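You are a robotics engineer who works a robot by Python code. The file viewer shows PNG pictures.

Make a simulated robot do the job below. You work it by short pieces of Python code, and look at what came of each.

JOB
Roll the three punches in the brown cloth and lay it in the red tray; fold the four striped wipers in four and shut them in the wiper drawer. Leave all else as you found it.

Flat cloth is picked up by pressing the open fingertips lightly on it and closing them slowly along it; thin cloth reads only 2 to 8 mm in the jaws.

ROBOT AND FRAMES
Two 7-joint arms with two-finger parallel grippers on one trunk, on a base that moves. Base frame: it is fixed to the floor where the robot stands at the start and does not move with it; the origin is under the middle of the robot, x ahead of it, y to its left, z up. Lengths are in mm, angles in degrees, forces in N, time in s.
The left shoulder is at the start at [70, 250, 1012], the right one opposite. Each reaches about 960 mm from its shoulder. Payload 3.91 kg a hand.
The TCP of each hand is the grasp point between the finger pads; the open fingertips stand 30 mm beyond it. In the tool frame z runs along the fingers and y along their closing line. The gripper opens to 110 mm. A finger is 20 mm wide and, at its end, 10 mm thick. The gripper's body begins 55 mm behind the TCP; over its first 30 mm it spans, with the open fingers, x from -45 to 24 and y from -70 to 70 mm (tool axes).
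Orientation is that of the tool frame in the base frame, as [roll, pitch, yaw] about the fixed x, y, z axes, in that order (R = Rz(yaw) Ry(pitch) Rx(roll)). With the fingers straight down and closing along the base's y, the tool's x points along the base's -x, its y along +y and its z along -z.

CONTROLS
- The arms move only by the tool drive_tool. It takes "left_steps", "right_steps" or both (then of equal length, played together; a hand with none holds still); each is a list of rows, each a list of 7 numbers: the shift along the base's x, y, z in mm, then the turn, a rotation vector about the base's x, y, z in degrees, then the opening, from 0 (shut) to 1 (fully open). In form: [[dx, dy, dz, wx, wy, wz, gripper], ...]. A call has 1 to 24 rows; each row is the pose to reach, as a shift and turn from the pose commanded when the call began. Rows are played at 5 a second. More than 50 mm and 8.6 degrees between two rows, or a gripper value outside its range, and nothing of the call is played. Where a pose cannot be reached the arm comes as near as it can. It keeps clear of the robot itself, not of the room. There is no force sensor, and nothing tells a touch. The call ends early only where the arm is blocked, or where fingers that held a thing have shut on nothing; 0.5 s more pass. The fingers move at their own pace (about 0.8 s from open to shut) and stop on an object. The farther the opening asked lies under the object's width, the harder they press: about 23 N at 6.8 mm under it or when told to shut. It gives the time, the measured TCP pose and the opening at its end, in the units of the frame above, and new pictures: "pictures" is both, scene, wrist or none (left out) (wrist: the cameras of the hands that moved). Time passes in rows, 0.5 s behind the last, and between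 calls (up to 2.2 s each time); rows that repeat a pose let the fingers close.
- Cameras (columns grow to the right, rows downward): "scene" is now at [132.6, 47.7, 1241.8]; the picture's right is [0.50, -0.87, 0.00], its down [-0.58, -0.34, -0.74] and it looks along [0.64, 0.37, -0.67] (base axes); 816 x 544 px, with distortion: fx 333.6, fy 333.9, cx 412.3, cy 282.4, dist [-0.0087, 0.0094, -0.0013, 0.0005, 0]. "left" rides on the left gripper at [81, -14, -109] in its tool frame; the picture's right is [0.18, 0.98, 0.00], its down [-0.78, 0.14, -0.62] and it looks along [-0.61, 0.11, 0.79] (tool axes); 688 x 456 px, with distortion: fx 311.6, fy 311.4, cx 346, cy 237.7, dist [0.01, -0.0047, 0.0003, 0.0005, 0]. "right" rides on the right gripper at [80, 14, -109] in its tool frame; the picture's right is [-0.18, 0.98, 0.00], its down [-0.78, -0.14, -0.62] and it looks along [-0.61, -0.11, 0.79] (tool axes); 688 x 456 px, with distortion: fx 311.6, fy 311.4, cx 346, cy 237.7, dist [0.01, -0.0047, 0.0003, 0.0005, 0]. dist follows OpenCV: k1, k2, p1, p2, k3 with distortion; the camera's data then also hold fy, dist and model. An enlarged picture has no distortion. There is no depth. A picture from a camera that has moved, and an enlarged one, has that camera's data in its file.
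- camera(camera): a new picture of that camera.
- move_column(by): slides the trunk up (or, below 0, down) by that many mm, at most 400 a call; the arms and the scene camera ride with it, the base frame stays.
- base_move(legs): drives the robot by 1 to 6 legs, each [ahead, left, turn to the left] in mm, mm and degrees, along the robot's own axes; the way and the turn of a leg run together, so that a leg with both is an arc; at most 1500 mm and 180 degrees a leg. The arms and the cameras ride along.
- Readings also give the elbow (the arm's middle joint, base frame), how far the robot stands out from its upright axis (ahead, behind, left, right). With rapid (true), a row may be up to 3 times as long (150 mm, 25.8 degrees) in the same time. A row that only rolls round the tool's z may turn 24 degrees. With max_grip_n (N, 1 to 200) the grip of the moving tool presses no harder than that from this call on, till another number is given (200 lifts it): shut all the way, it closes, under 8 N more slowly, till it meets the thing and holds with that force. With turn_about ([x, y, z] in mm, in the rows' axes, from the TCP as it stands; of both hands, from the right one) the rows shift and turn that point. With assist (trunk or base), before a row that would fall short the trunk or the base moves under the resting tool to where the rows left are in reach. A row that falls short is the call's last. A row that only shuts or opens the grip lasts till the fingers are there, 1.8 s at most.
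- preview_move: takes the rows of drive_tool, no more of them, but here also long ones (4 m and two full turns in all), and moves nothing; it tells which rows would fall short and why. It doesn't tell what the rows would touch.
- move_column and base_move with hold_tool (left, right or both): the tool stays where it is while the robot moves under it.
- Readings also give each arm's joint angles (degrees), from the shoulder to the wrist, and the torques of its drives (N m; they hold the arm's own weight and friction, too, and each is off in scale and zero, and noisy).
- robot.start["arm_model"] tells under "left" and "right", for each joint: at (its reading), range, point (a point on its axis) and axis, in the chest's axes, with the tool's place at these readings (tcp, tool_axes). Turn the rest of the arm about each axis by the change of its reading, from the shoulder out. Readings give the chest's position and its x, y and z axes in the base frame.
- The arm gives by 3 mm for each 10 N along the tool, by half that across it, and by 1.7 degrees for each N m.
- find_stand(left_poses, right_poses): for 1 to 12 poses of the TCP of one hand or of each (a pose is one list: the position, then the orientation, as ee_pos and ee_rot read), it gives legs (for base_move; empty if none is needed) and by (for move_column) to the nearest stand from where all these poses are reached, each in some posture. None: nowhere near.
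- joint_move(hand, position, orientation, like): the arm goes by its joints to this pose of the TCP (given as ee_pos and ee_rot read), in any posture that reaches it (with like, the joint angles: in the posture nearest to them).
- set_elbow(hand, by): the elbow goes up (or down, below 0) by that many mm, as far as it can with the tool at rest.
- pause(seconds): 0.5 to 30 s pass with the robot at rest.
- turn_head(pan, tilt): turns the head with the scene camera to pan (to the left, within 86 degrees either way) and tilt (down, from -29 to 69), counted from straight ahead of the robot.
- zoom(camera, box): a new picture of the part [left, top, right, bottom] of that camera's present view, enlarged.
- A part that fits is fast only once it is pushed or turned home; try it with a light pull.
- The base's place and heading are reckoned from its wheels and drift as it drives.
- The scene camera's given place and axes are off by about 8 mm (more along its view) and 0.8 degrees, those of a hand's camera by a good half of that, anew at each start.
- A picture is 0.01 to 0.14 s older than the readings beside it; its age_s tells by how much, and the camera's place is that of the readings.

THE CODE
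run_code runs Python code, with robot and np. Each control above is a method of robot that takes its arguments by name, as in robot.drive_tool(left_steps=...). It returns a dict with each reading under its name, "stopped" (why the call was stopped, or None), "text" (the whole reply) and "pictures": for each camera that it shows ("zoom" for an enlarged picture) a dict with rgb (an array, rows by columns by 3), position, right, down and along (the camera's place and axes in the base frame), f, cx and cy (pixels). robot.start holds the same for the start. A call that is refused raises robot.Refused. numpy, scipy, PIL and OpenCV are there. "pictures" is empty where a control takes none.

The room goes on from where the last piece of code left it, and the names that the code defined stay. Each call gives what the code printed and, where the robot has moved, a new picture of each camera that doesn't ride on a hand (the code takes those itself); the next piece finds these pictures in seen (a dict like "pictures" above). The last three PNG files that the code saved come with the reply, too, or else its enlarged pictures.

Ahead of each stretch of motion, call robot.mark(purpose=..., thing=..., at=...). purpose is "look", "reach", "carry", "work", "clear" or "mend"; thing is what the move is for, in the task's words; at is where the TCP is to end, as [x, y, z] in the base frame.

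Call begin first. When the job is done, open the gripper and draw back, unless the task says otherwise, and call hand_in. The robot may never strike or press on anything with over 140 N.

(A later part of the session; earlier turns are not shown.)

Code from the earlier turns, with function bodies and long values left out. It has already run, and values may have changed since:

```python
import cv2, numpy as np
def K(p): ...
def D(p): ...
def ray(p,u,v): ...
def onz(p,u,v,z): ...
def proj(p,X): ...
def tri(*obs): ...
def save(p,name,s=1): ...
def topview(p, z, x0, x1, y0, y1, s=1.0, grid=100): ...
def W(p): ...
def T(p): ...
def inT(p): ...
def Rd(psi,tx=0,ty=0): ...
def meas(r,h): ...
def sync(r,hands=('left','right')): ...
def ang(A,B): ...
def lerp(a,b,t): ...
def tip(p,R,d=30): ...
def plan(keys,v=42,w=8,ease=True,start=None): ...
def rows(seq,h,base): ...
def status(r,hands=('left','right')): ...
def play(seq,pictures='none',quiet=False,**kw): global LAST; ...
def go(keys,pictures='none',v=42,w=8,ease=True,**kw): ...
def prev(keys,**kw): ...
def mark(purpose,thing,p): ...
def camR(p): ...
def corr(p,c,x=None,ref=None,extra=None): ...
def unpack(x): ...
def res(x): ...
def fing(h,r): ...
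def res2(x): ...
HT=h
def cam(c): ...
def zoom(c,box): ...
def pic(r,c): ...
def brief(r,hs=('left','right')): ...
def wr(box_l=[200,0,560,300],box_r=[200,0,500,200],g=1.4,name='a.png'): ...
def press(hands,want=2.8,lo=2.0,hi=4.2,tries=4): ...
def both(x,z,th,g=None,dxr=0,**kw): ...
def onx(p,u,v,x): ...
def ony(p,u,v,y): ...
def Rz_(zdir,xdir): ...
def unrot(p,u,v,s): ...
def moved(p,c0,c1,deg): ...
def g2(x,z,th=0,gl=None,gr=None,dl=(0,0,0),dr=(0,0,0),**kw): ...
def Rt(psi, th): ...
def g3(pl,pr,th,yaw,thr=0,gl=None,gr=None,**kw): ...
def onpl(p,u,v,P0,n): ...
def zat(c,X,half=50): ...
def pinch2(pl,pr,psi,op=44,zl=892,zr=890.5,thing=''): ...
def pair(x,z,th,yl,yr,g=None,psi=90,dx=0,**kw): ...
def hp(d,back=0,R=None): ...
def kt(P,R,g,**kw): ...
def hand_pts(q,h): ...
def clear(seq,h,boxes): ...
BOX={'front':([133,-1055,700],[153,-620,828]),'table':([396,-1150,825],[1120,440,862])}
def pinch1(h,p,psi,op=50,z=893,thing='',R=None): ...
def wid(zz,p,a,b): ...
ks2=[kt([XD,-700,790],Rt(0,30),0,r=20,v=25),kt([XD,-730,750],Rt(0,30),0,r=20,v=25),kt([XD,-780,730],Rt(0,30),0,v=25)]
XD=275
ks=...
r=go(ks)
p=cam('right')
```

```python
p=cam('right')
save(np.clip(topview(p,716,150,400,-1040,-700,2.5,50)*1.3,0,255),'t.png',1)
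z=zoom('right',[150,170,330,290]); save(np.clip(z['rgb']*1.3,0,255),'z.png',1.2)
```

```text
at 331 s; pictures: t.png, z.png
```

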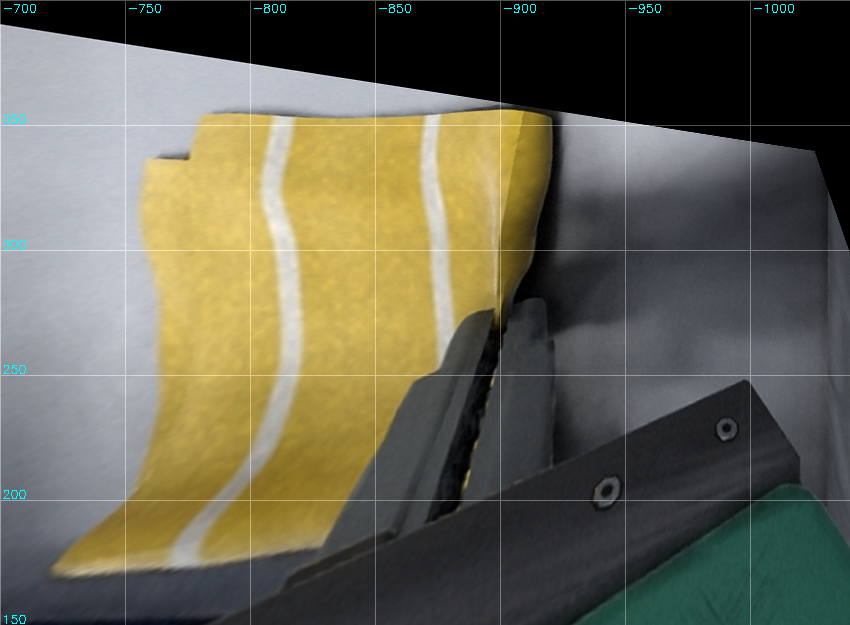

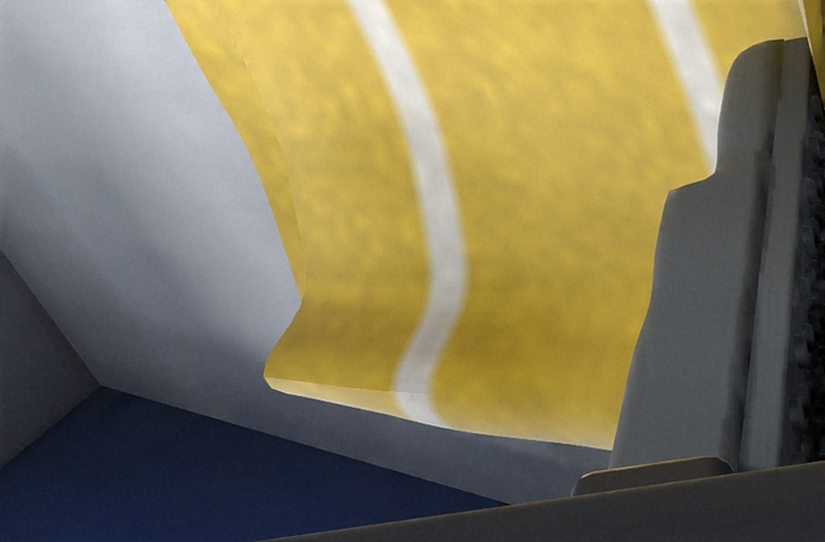

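```python
ks=[kt([XD,-914,728],Rt(0,25),15,gv=8),kt([XD,-936,738],Rt(0,10),17,v=12,w=6,r=8),kt([XD,-940,800],Rt(0,2),17,v=30,r=30),kt([XD,-960,900],Rt(0,0),17,r=60),kt([420,-1130,1020],Rt(0,0),17)]
print(clear(plan(ks),'right',BOX)); prev(ks)
ok=min(v[0] for k,v in clear(plan(ks),'right',BOX).items())>4
if ok:
    mark("clear","yellow striped wiper",[420,-1130,1050])
    r=go(ks); brief(r,['right'])
    save(zat('scene',[XD+20,-850,720],60),'z.png',1.2)
    p=cam('right');save(np.clip(p['rgb']*1.3,0,255),'r.png',1.5)
    save(np.clip(zat('right',[XD,-850,720],50)['rgb']*1.3,0,255),'z2.png',1.2)
```

```text
{'front': (52.0, 0), 'table': (16.0, 0), 'lwall': (238.8, 5), 'rwall': (4.4, 0), 'floor': (11.0, 1)}
16 rows: every row is in reach
t 335.5 rows 16
 right: pos [  419.3 -1128.7  1049.4] err [-0.7  1.3 -0.6] angerr 0.2 gap 15.3 q [101, 64, -108, 127, -91, 81, 61]
right err [-0.7  1.3 -0.6] z 1049.4 tq [13.2, -0.81, 9.45, 1.07] gap 15.3
at 335 s; pictures: scene, z.png, r.png, z2.png
```

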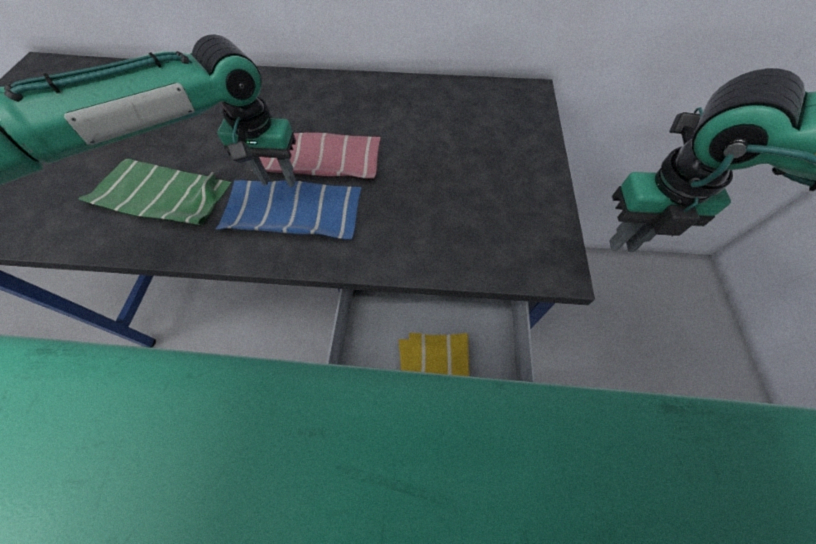

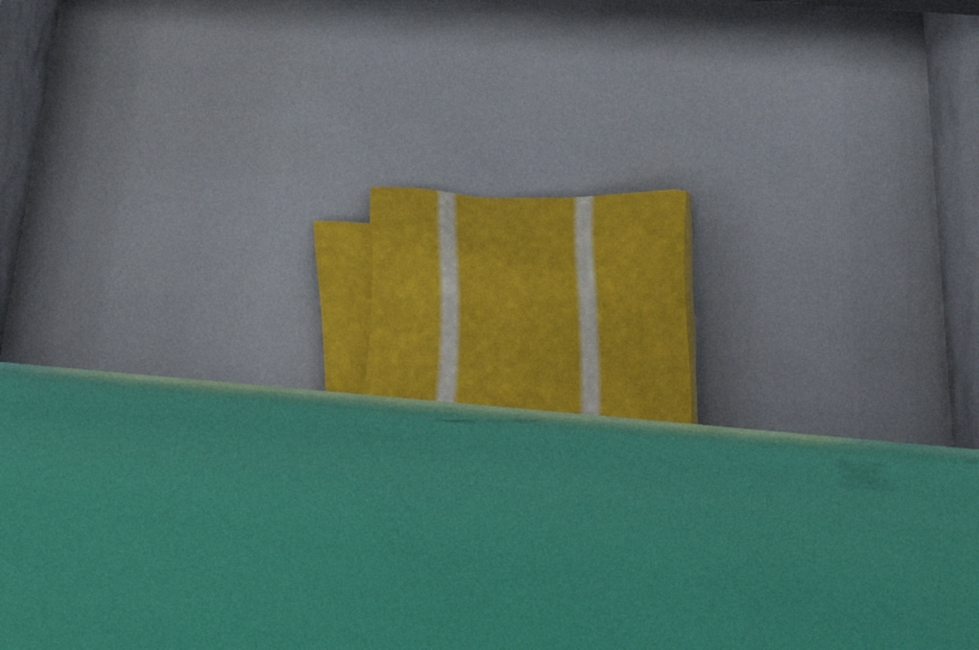

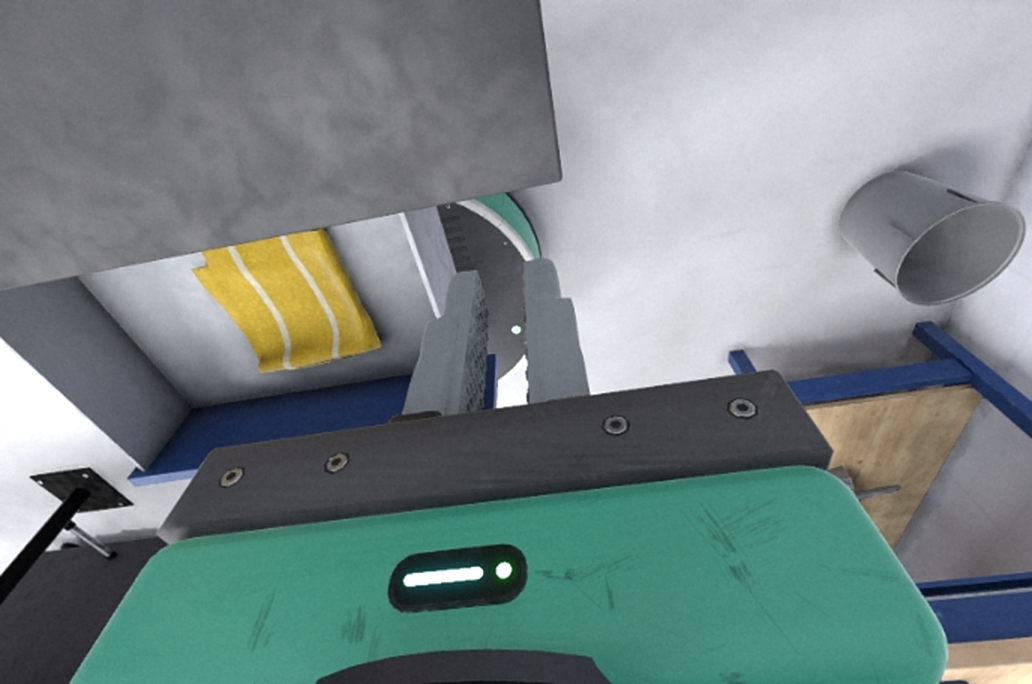

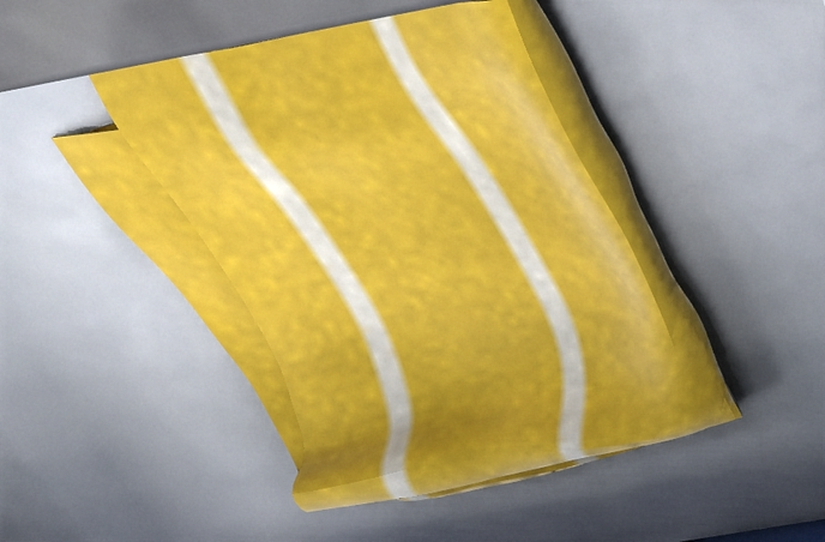

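```python
p=cam('left')
save(np.clip(topview(p,HT+3,480,720,-700,-320,2.5,50)*1.4,0,255),'t.png',1)
s=cam('scene'); save(np.clip(topview(zat('scene',[620,-450,HT],90),HT+3,480,860,-720,-200,2,50)*1.4,0,255),'t2.png',1)
```

```text
at 335 s; pictures: t.png, t2.png
```

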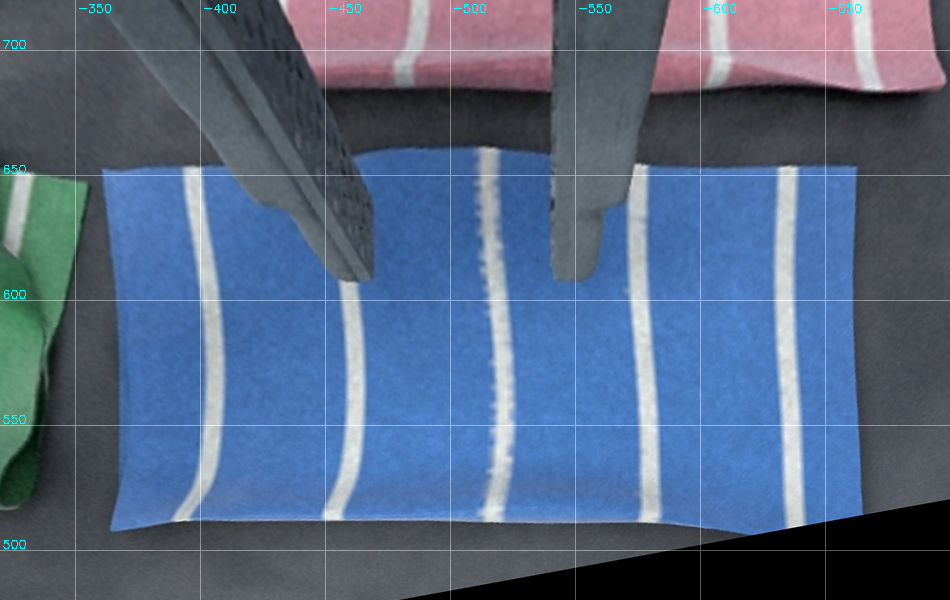

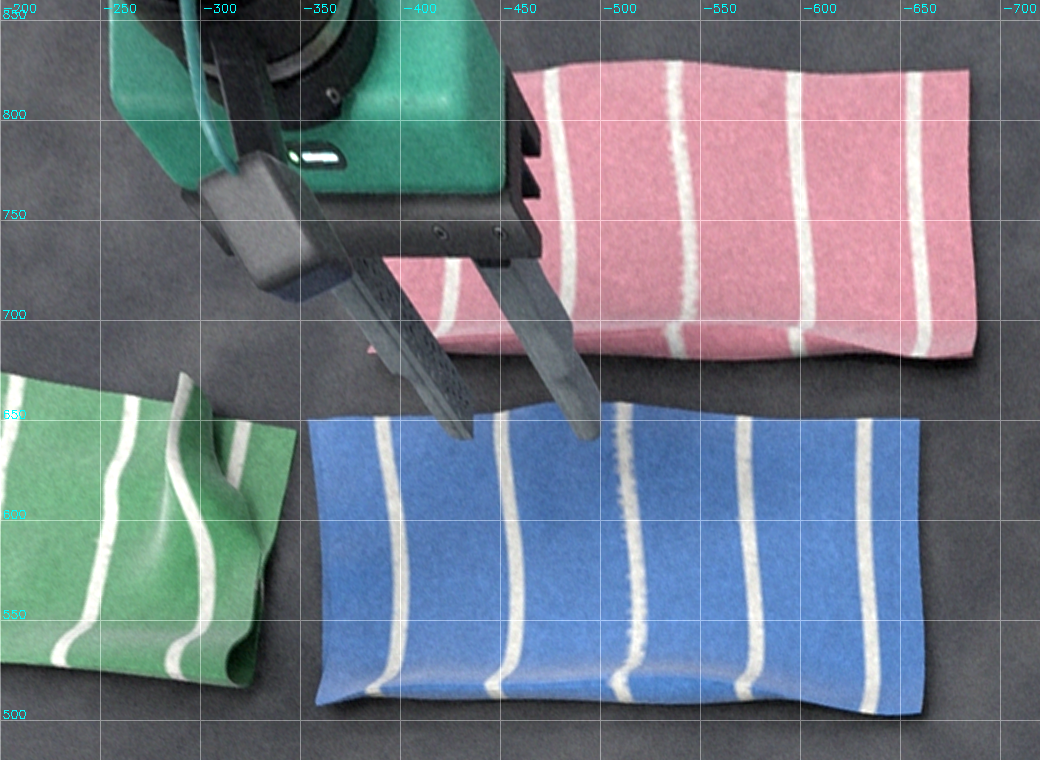

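```python
r=pinch1('left',[575,-520],180,44,892,"blue striped wiper")
mark("work","blue striped wiper",[575,-520,930])
r=go([dict(left=([575,-520,930],None,None),v=18)]); brief(r,['left'])
save(np.clip(zat('scene',[580,-520,HT+10],55)['rgb']*1.4,0,255),'z.png',1.2)
p=cam('left');save(np.clip(p['rgb']*1.4,0,255),'l.png',1.5)
```

```text
left err [ 0.4 -0.2  4.3] z 896.3 tq [24.18, 4.48, 2.56, 3.09] gap 42.8
left err [ 0.7 -0.3  4.1] z 896.1 tq [22.41, 4.47, 1.89, 3.55] gap 2.2
t 342.1 rows 3
 left: pos [ 575.3 -518.6  929.9] err [ 0.3  1.4 -0.1] angerr 0.2 gap 2.2 q [72, 53, -88, 95, 78, -79, 44]
left err [ 0.3  1.4 -0.1] z 929.9 tq [28.65, 5.26, 4.54, 3.44] gap 2.2
at 342 s; pictures: scene, z.png, l.png
```

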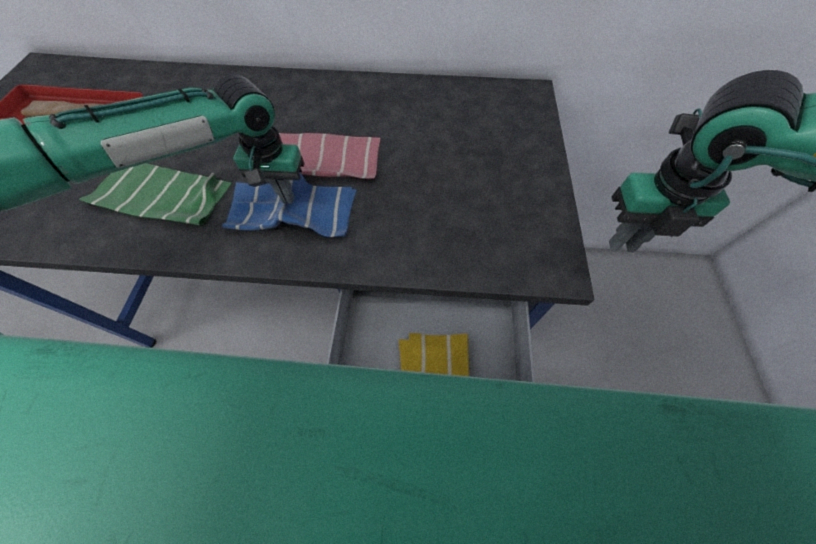

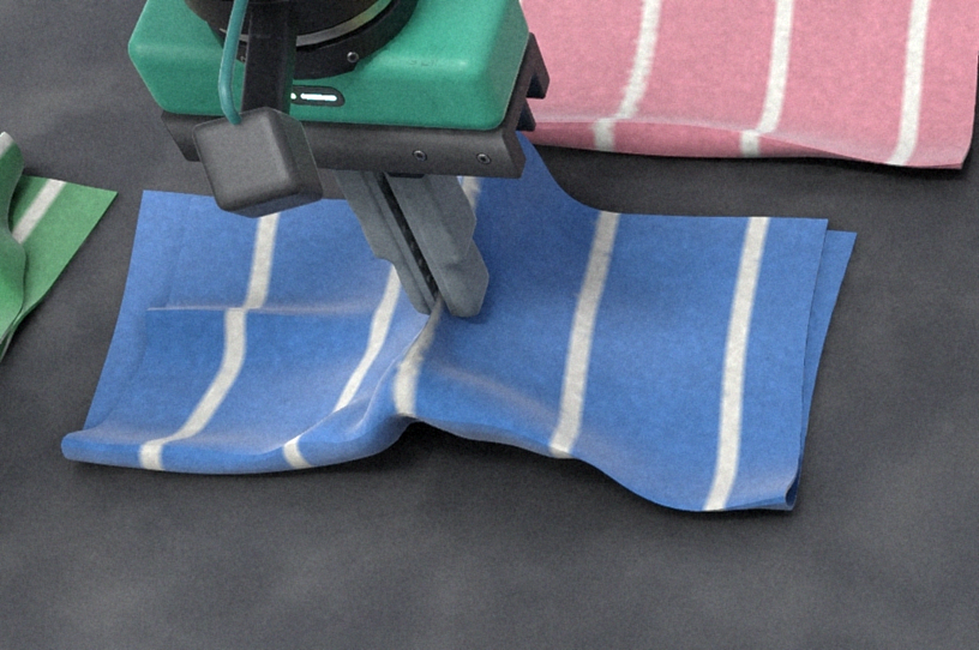

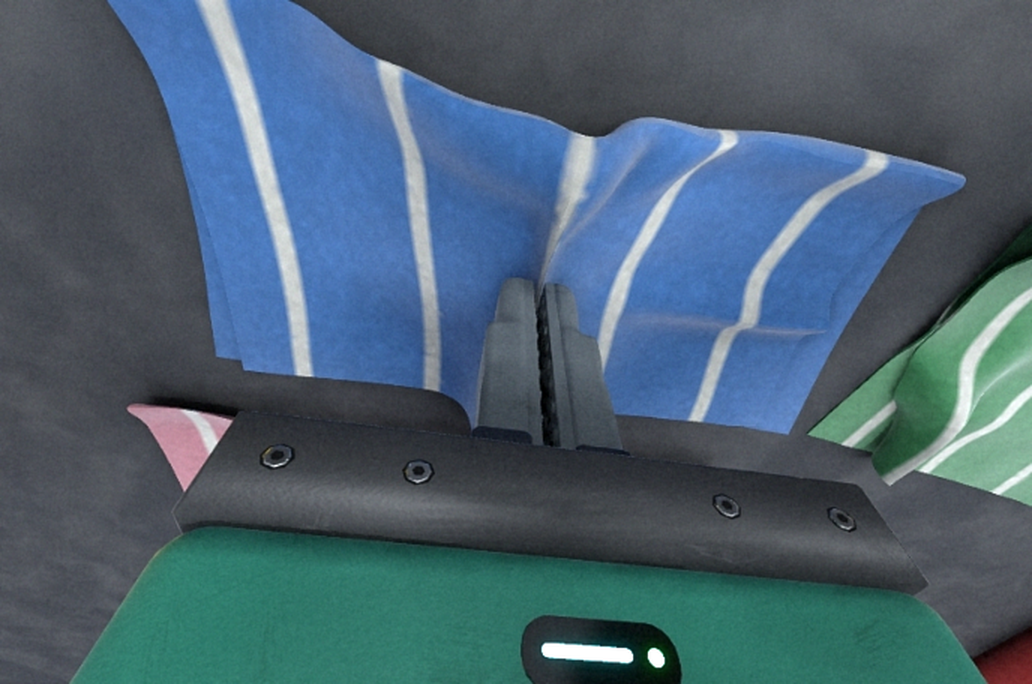

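```python
p=cam('left')
save(np.clip(topview(p,HT+3,480,720,-700,-320,2.5,50)*1.4,0,255),'t.png',1)
save(np.clip(topview(zat('scene',[620,-450,HT],90),HT+3,480,860,-720,-200,2,50)*1.4,0,255),'t2.png',1)
save(np.clip(zat('right',[580,-520,HT+10],40)['rgb']*1.3,0,255),'z2.png',1.2)
```

```text
at 342 s; pictures: t.png, t2.png, z2.png
```

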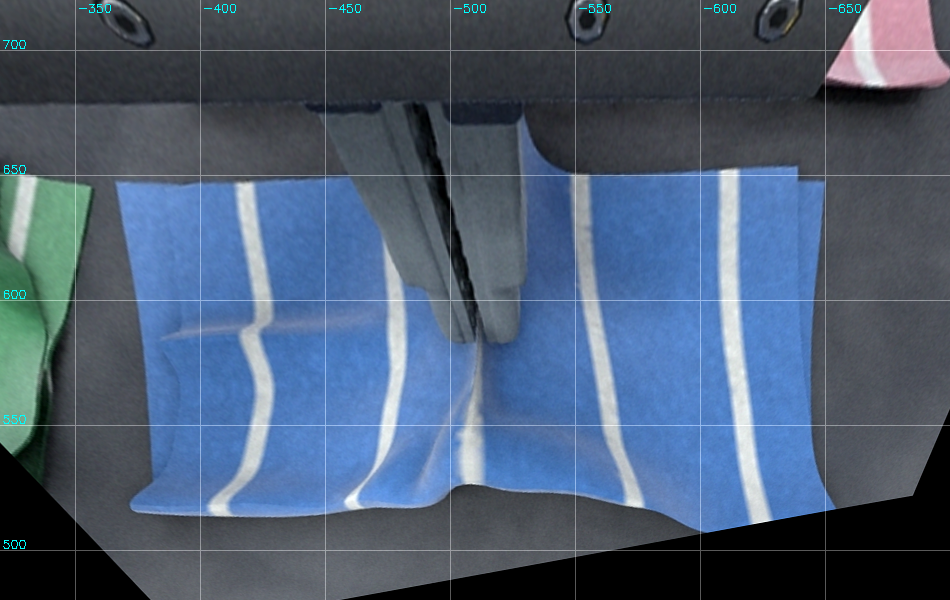

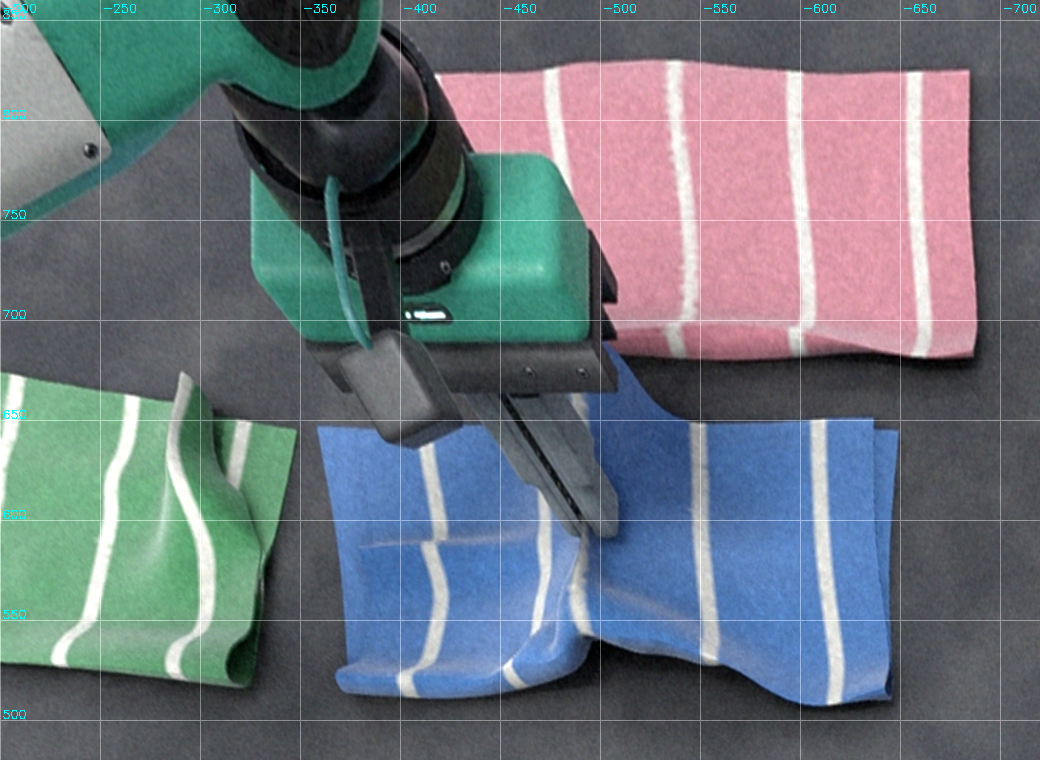

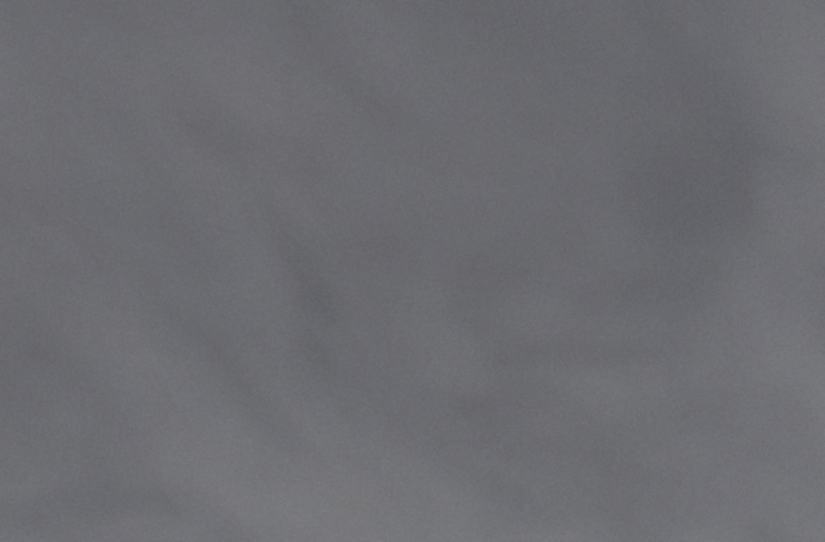

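```python
R=Rd(180)
mark("mend","blue striped wiper",[572,-520,892])
r=go([dict(left=([575,-520,902],R,0),v=18),dict(left=([574,-520,902],R,38),gv=14)],quiet=True)
p=cam('left');save(np.clip(p['rgb']*1.4,0,255),'l.png',1.5)
save(np.clip(topview(p,HT+3,480,720,-700,-320,2.5,50)*1.4,0,255),'t.png',1)
save(np.clip(zat('scene',[580,-520,HT+10],55)['rgb']*1.4,0,255),'z.png',1.2)
```

```text
at 344 s; pictures: scene, l.png, t.png, z.png
```

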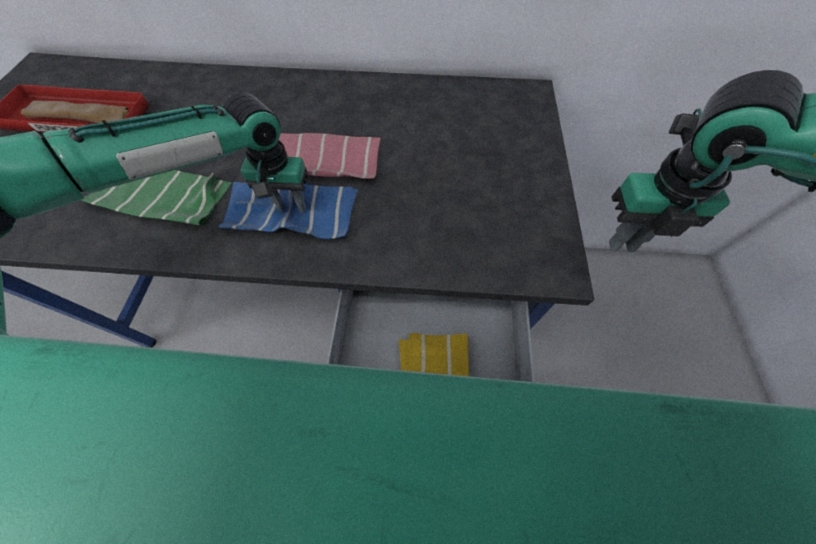

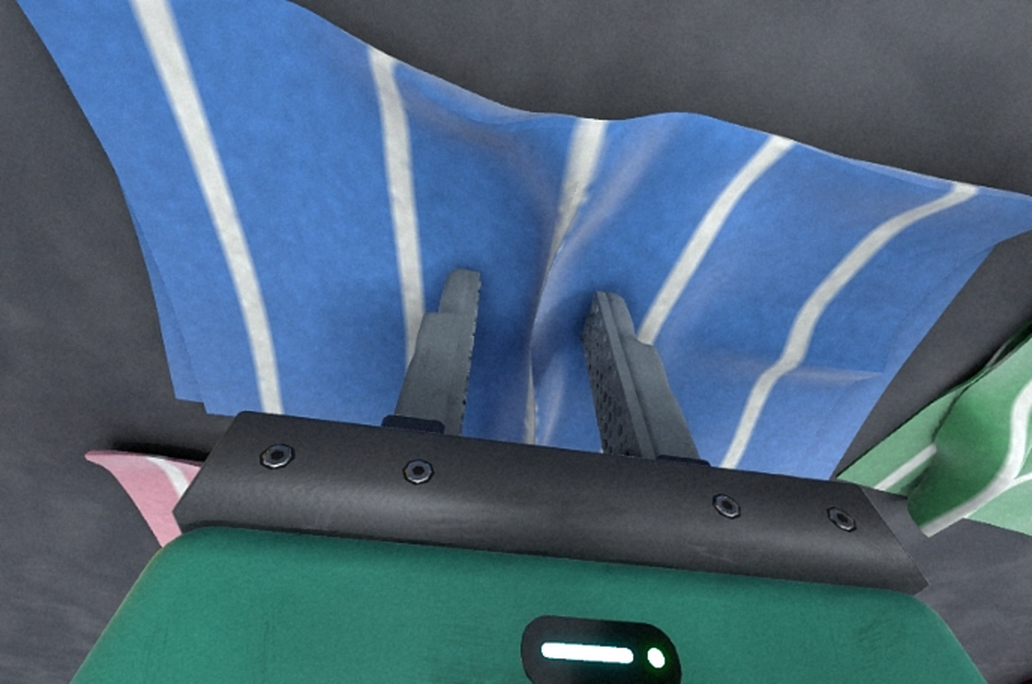

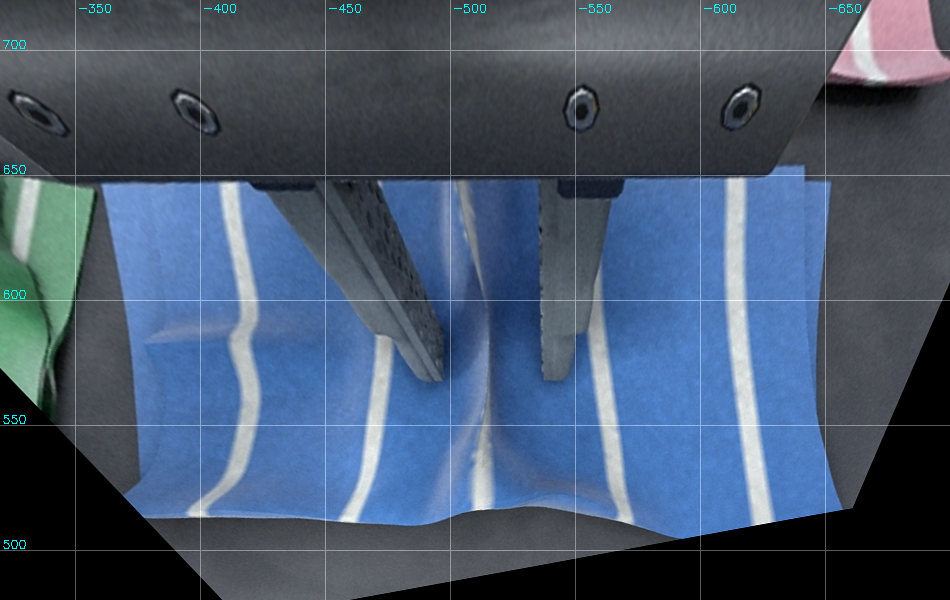

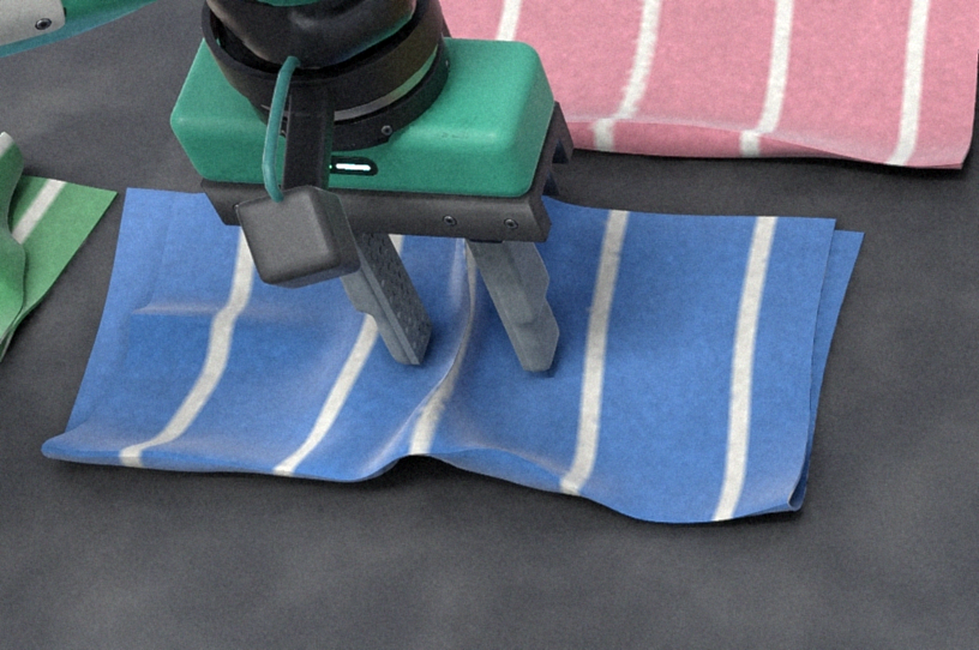

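```python
r=go([dict(left=([574,-520,892.5],R,38),v=6)],quiet=True); brief(r,['left'])
mark("work","blue striped wiper",[574,-520,892])
r=go([dict(left=(None,None,0),gv=5.5)],ease=False,quiet=True); brief(r,['left'])
p=cam('left');save(np.clip(p['rgb']*1.4,0,255),'l.png',1.5)
save(np.clip(topview(p,HT+3,480,720,-700,-320,2.5,50)*1.4,0,255),'t.png',1)
save(np.clip(zat('scene',[580,-520,HT+10],55)['rgb']*1.4,0,255),'z.png',1.2)
```

```text
left err [0.8 1.6 3.4] z 895.9 tq [23.42, 4.61, 2.86, 3.11] gap 37.9
left err [0.5 0.9 3.4] z 895.9 tq [22.83, 5.07, 2.25, 3.31] gap 2.8
at 347 s; pictures: scene, l.png, t.png, z.png
```

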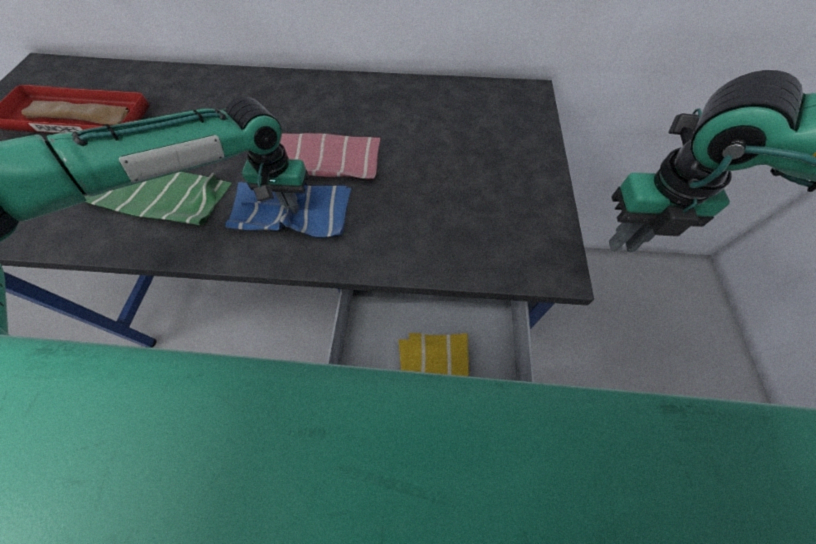

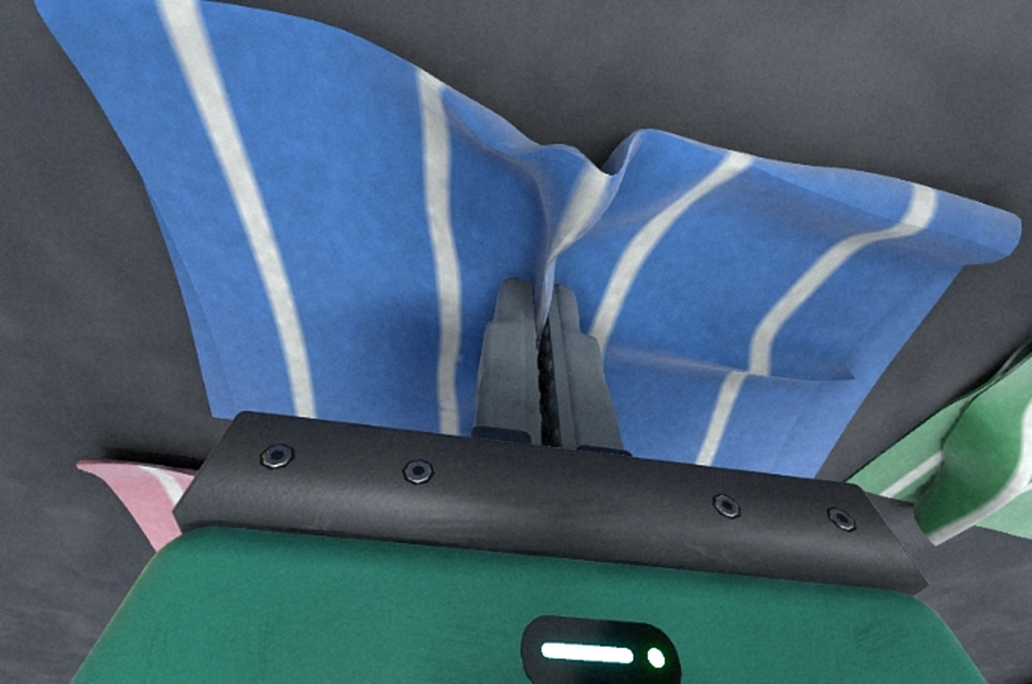

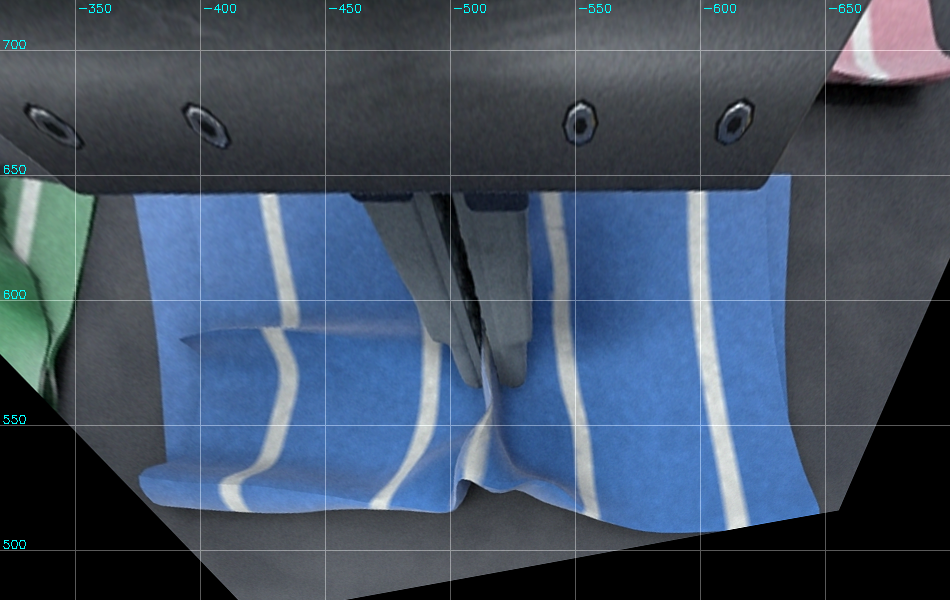

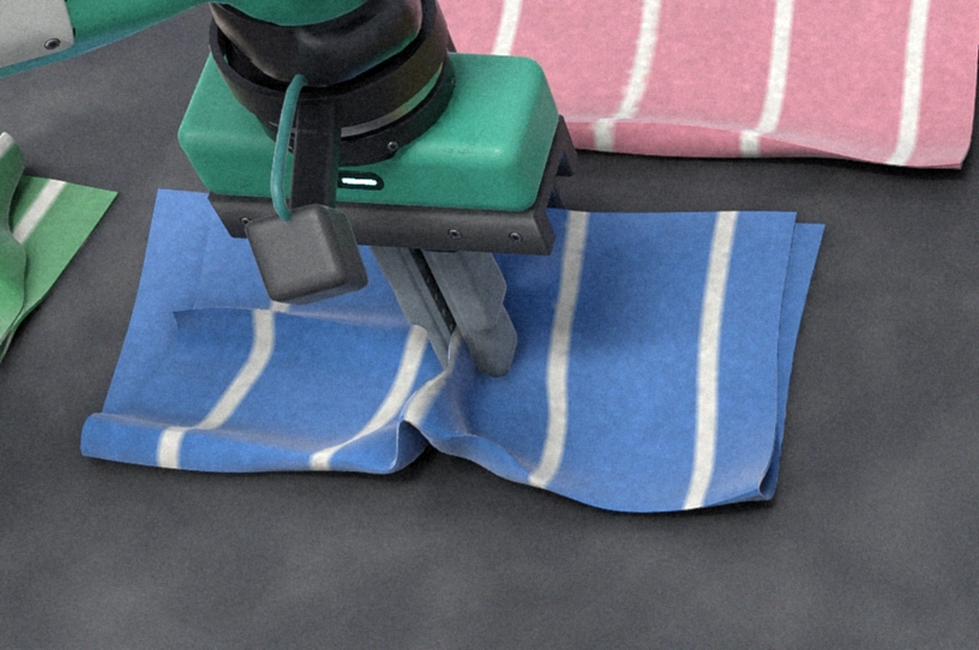

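```python
mark("work","blue striped wiper",[565,-530,1055])
r=go([dict(left=([572,-520,960],None,None),v=22)]); brief(r,['left'])
p=cam('left');save(np.clip(p['rgb']*1.4,0,255),'l.png',1.5)
save(np.clip(zat('scene',[580,-520,HT+30],55)['rgb']*1.4,0,255),'z.png',1.2)
```

```text
t 348.8 rows 4
 left: pos [ 572.4 -518.3  960.3] err [0.4 1.7 0.3] angerr 0.3 gap 2.7 q [74, 54, -86, 97, 79, -82, 45]
left err [0.4 1.7 0.3] z 960.3 tq [29.05, 4.77, 4.9, 3.08] gap 2.7
at 349 s; pictures: scene, l.png, z.png
```

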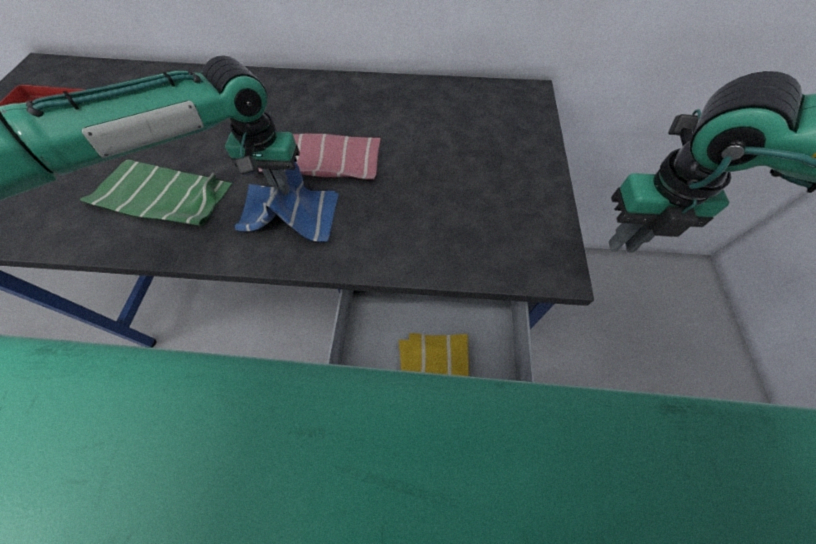

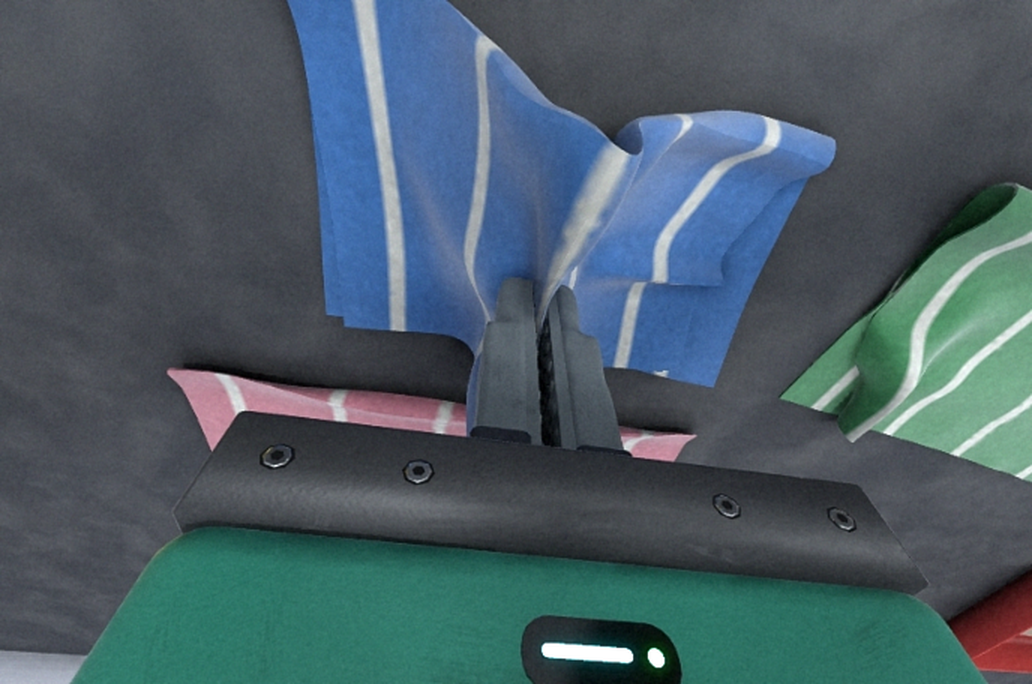

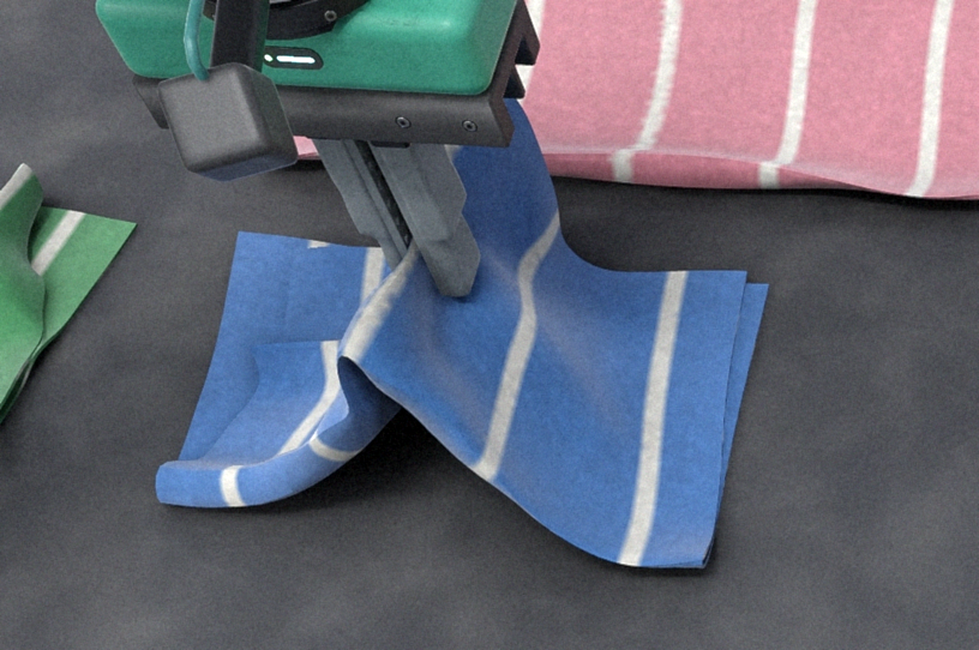

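```python
mark("carry","blue striped wiper",[500,-590,1060])
r=go([dict(left=([570,-522,1030],None,None),v=26,r=25),dict(left=([500,-590,1060],None,None),v=30)]); brief(r,['left'])
p=cam('left');save(np.clip(p['rgb']*1.4,0,255),'l.png',1.5)
save(np.clip(zat('scene',[500,-590,HT+100],55)['rgb']*1.4,0,255),'z.png',1.2)
p=cam('right');save(np.clip(p['rgb']*1.3,0,255),'r.png',1.5)
```

```text
t 350.9 rows 7
 left: pos [ 500.5 -589.2 1059.9] err [ 0.5  0.8 -0.1] angerr 0.3 gap 2.7 q [82, 54, -83, 114, 85, -92, 61]
left err [ 0.5  0.8 -0.1] z 1059.9 tq [26.25, 2.47, 4.59, 2.5] gap 2.7
at 352 s; pictures: scene, l.png, z.png, r.png
```

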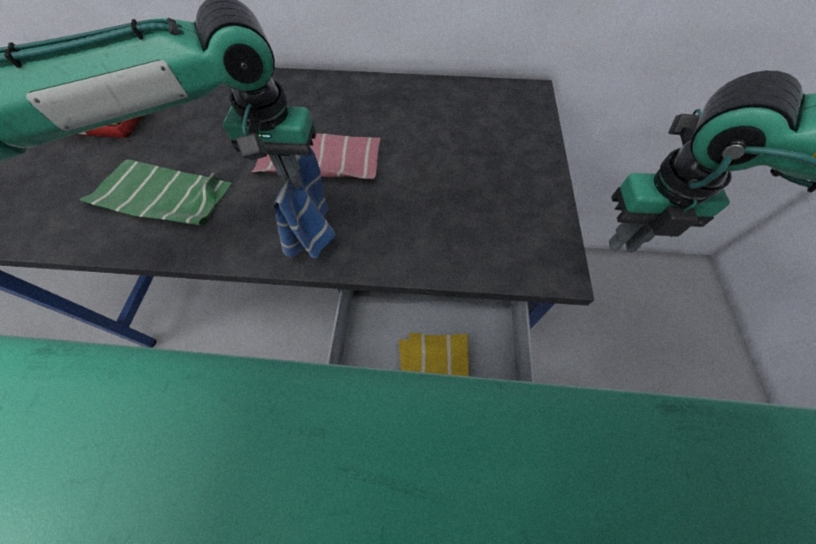

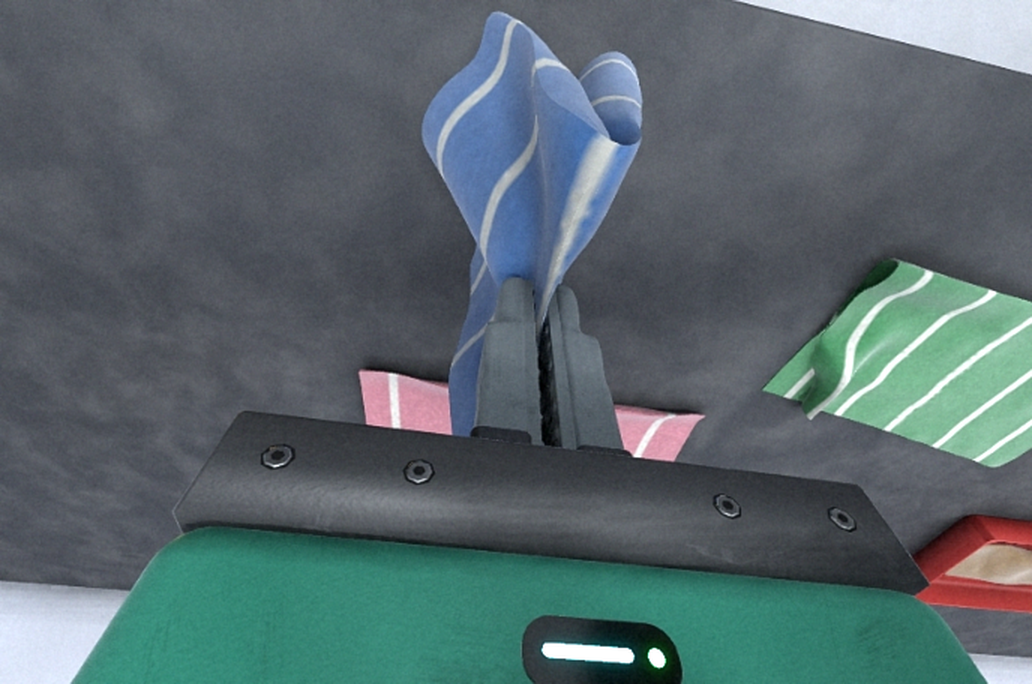

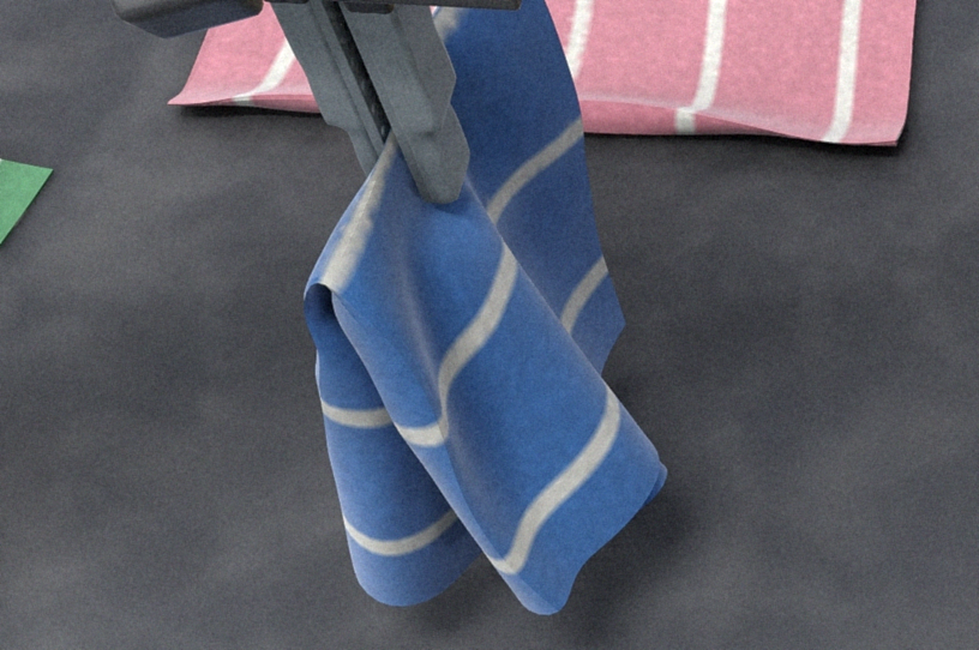

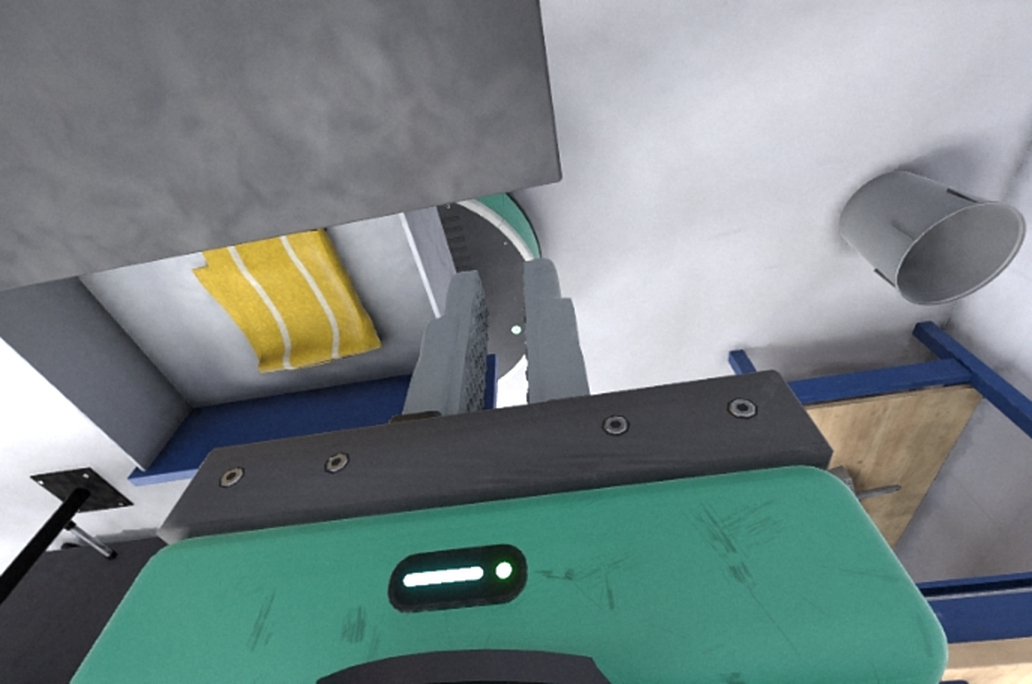

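```python
BOXL=dict(BOX); BOXL.update(lwall=([153,-650,700],[600,-637,814]),rwall=([153,-1052,700],[600,-1039,814]))
def kl(P,R,g,**kw): return dict(left=(tip(P,R),R,g),**kw)
XB=297
ks=[kl([320,-790,1028],Rt(180,0),0,r=80),kl([XB,-965,950],Rt(180,0),0,r=40),kl([XB,-962,880],Rt(180,0),0,r=20,v=30),kl([XB,-940,864],Rt(180,4),0,r=15,v=25),
    kl([XB,-862,828],Rt(180,17),0,r=30,v=25),kl([XB,-795,755],Rt(180,26),0,r=15,v=25),kl([XB,-772,740],Rt(180,26),0,v=25)]
print(clear(plan(ks),'left',BOXL)); prev(ks)
```

```text
{'front': (44.2, 23), 'table': (29.0, 21), 'lwall': (8.7, 23), 'rwall': (97.3, 13), 'floor': (25.6, 23)}
24 rows: every row is in reach
at 352 s; pictures: scene
```

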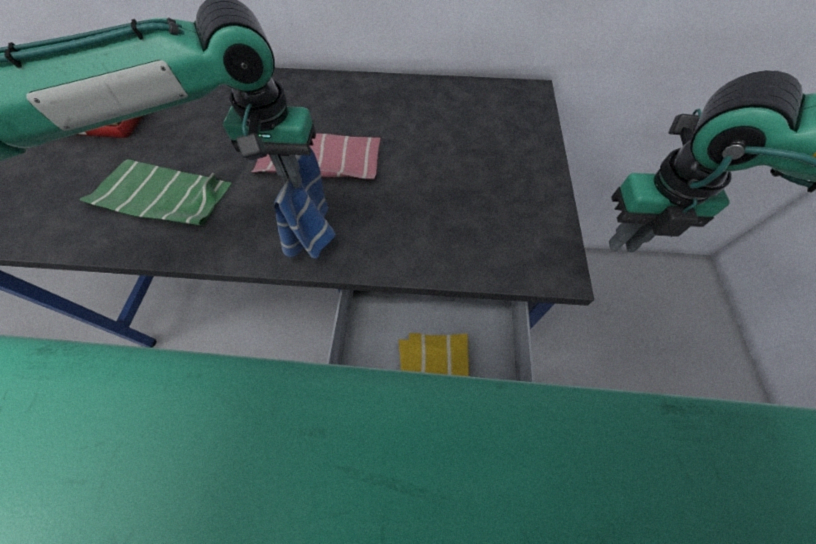

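```python
mark("carry","blue striped wiper",tip([XB,-772,740],Rt(180,26)))
ks[1]['v']=38
r=go(ks[:3]); 
p=cam('left');save(np.clip(p['rgb']*1.4,0,255),'l0.png',1.2)
r=go(ks[3:]); brief(r,['left'])
p=cam('left');save(np.clip(p['rgb']*1.4,0,255),'l.png',1.5)
save(np.clip(zat('right',[XB,-830,730],50)['rgb']*1.3,0,255),'z2.png',1.2)
```

```text
t 356.2 rows 15
 left: pos [ 296.9 -960.8  910.4] err [-0.1  1.2  0.4] angerr 0.2 gap 2.7 q [69, 0, -100, 108, 67, -87, 112]
t 361.0 rows 11
 left: pos [ 297.  -758.   767.1] err [-0.   0.8  0.1] angerr 0.2 gap 2.7 q [55, 41, -111, 119, 40, -43, 95]
left err [-0.   0.8  0.1] z 767.1 tq [19.1, 4.54, 2.14, 7.85] gap 2.7
at 361 s; pictures: scene, l0.png, l.png, z2.png
```

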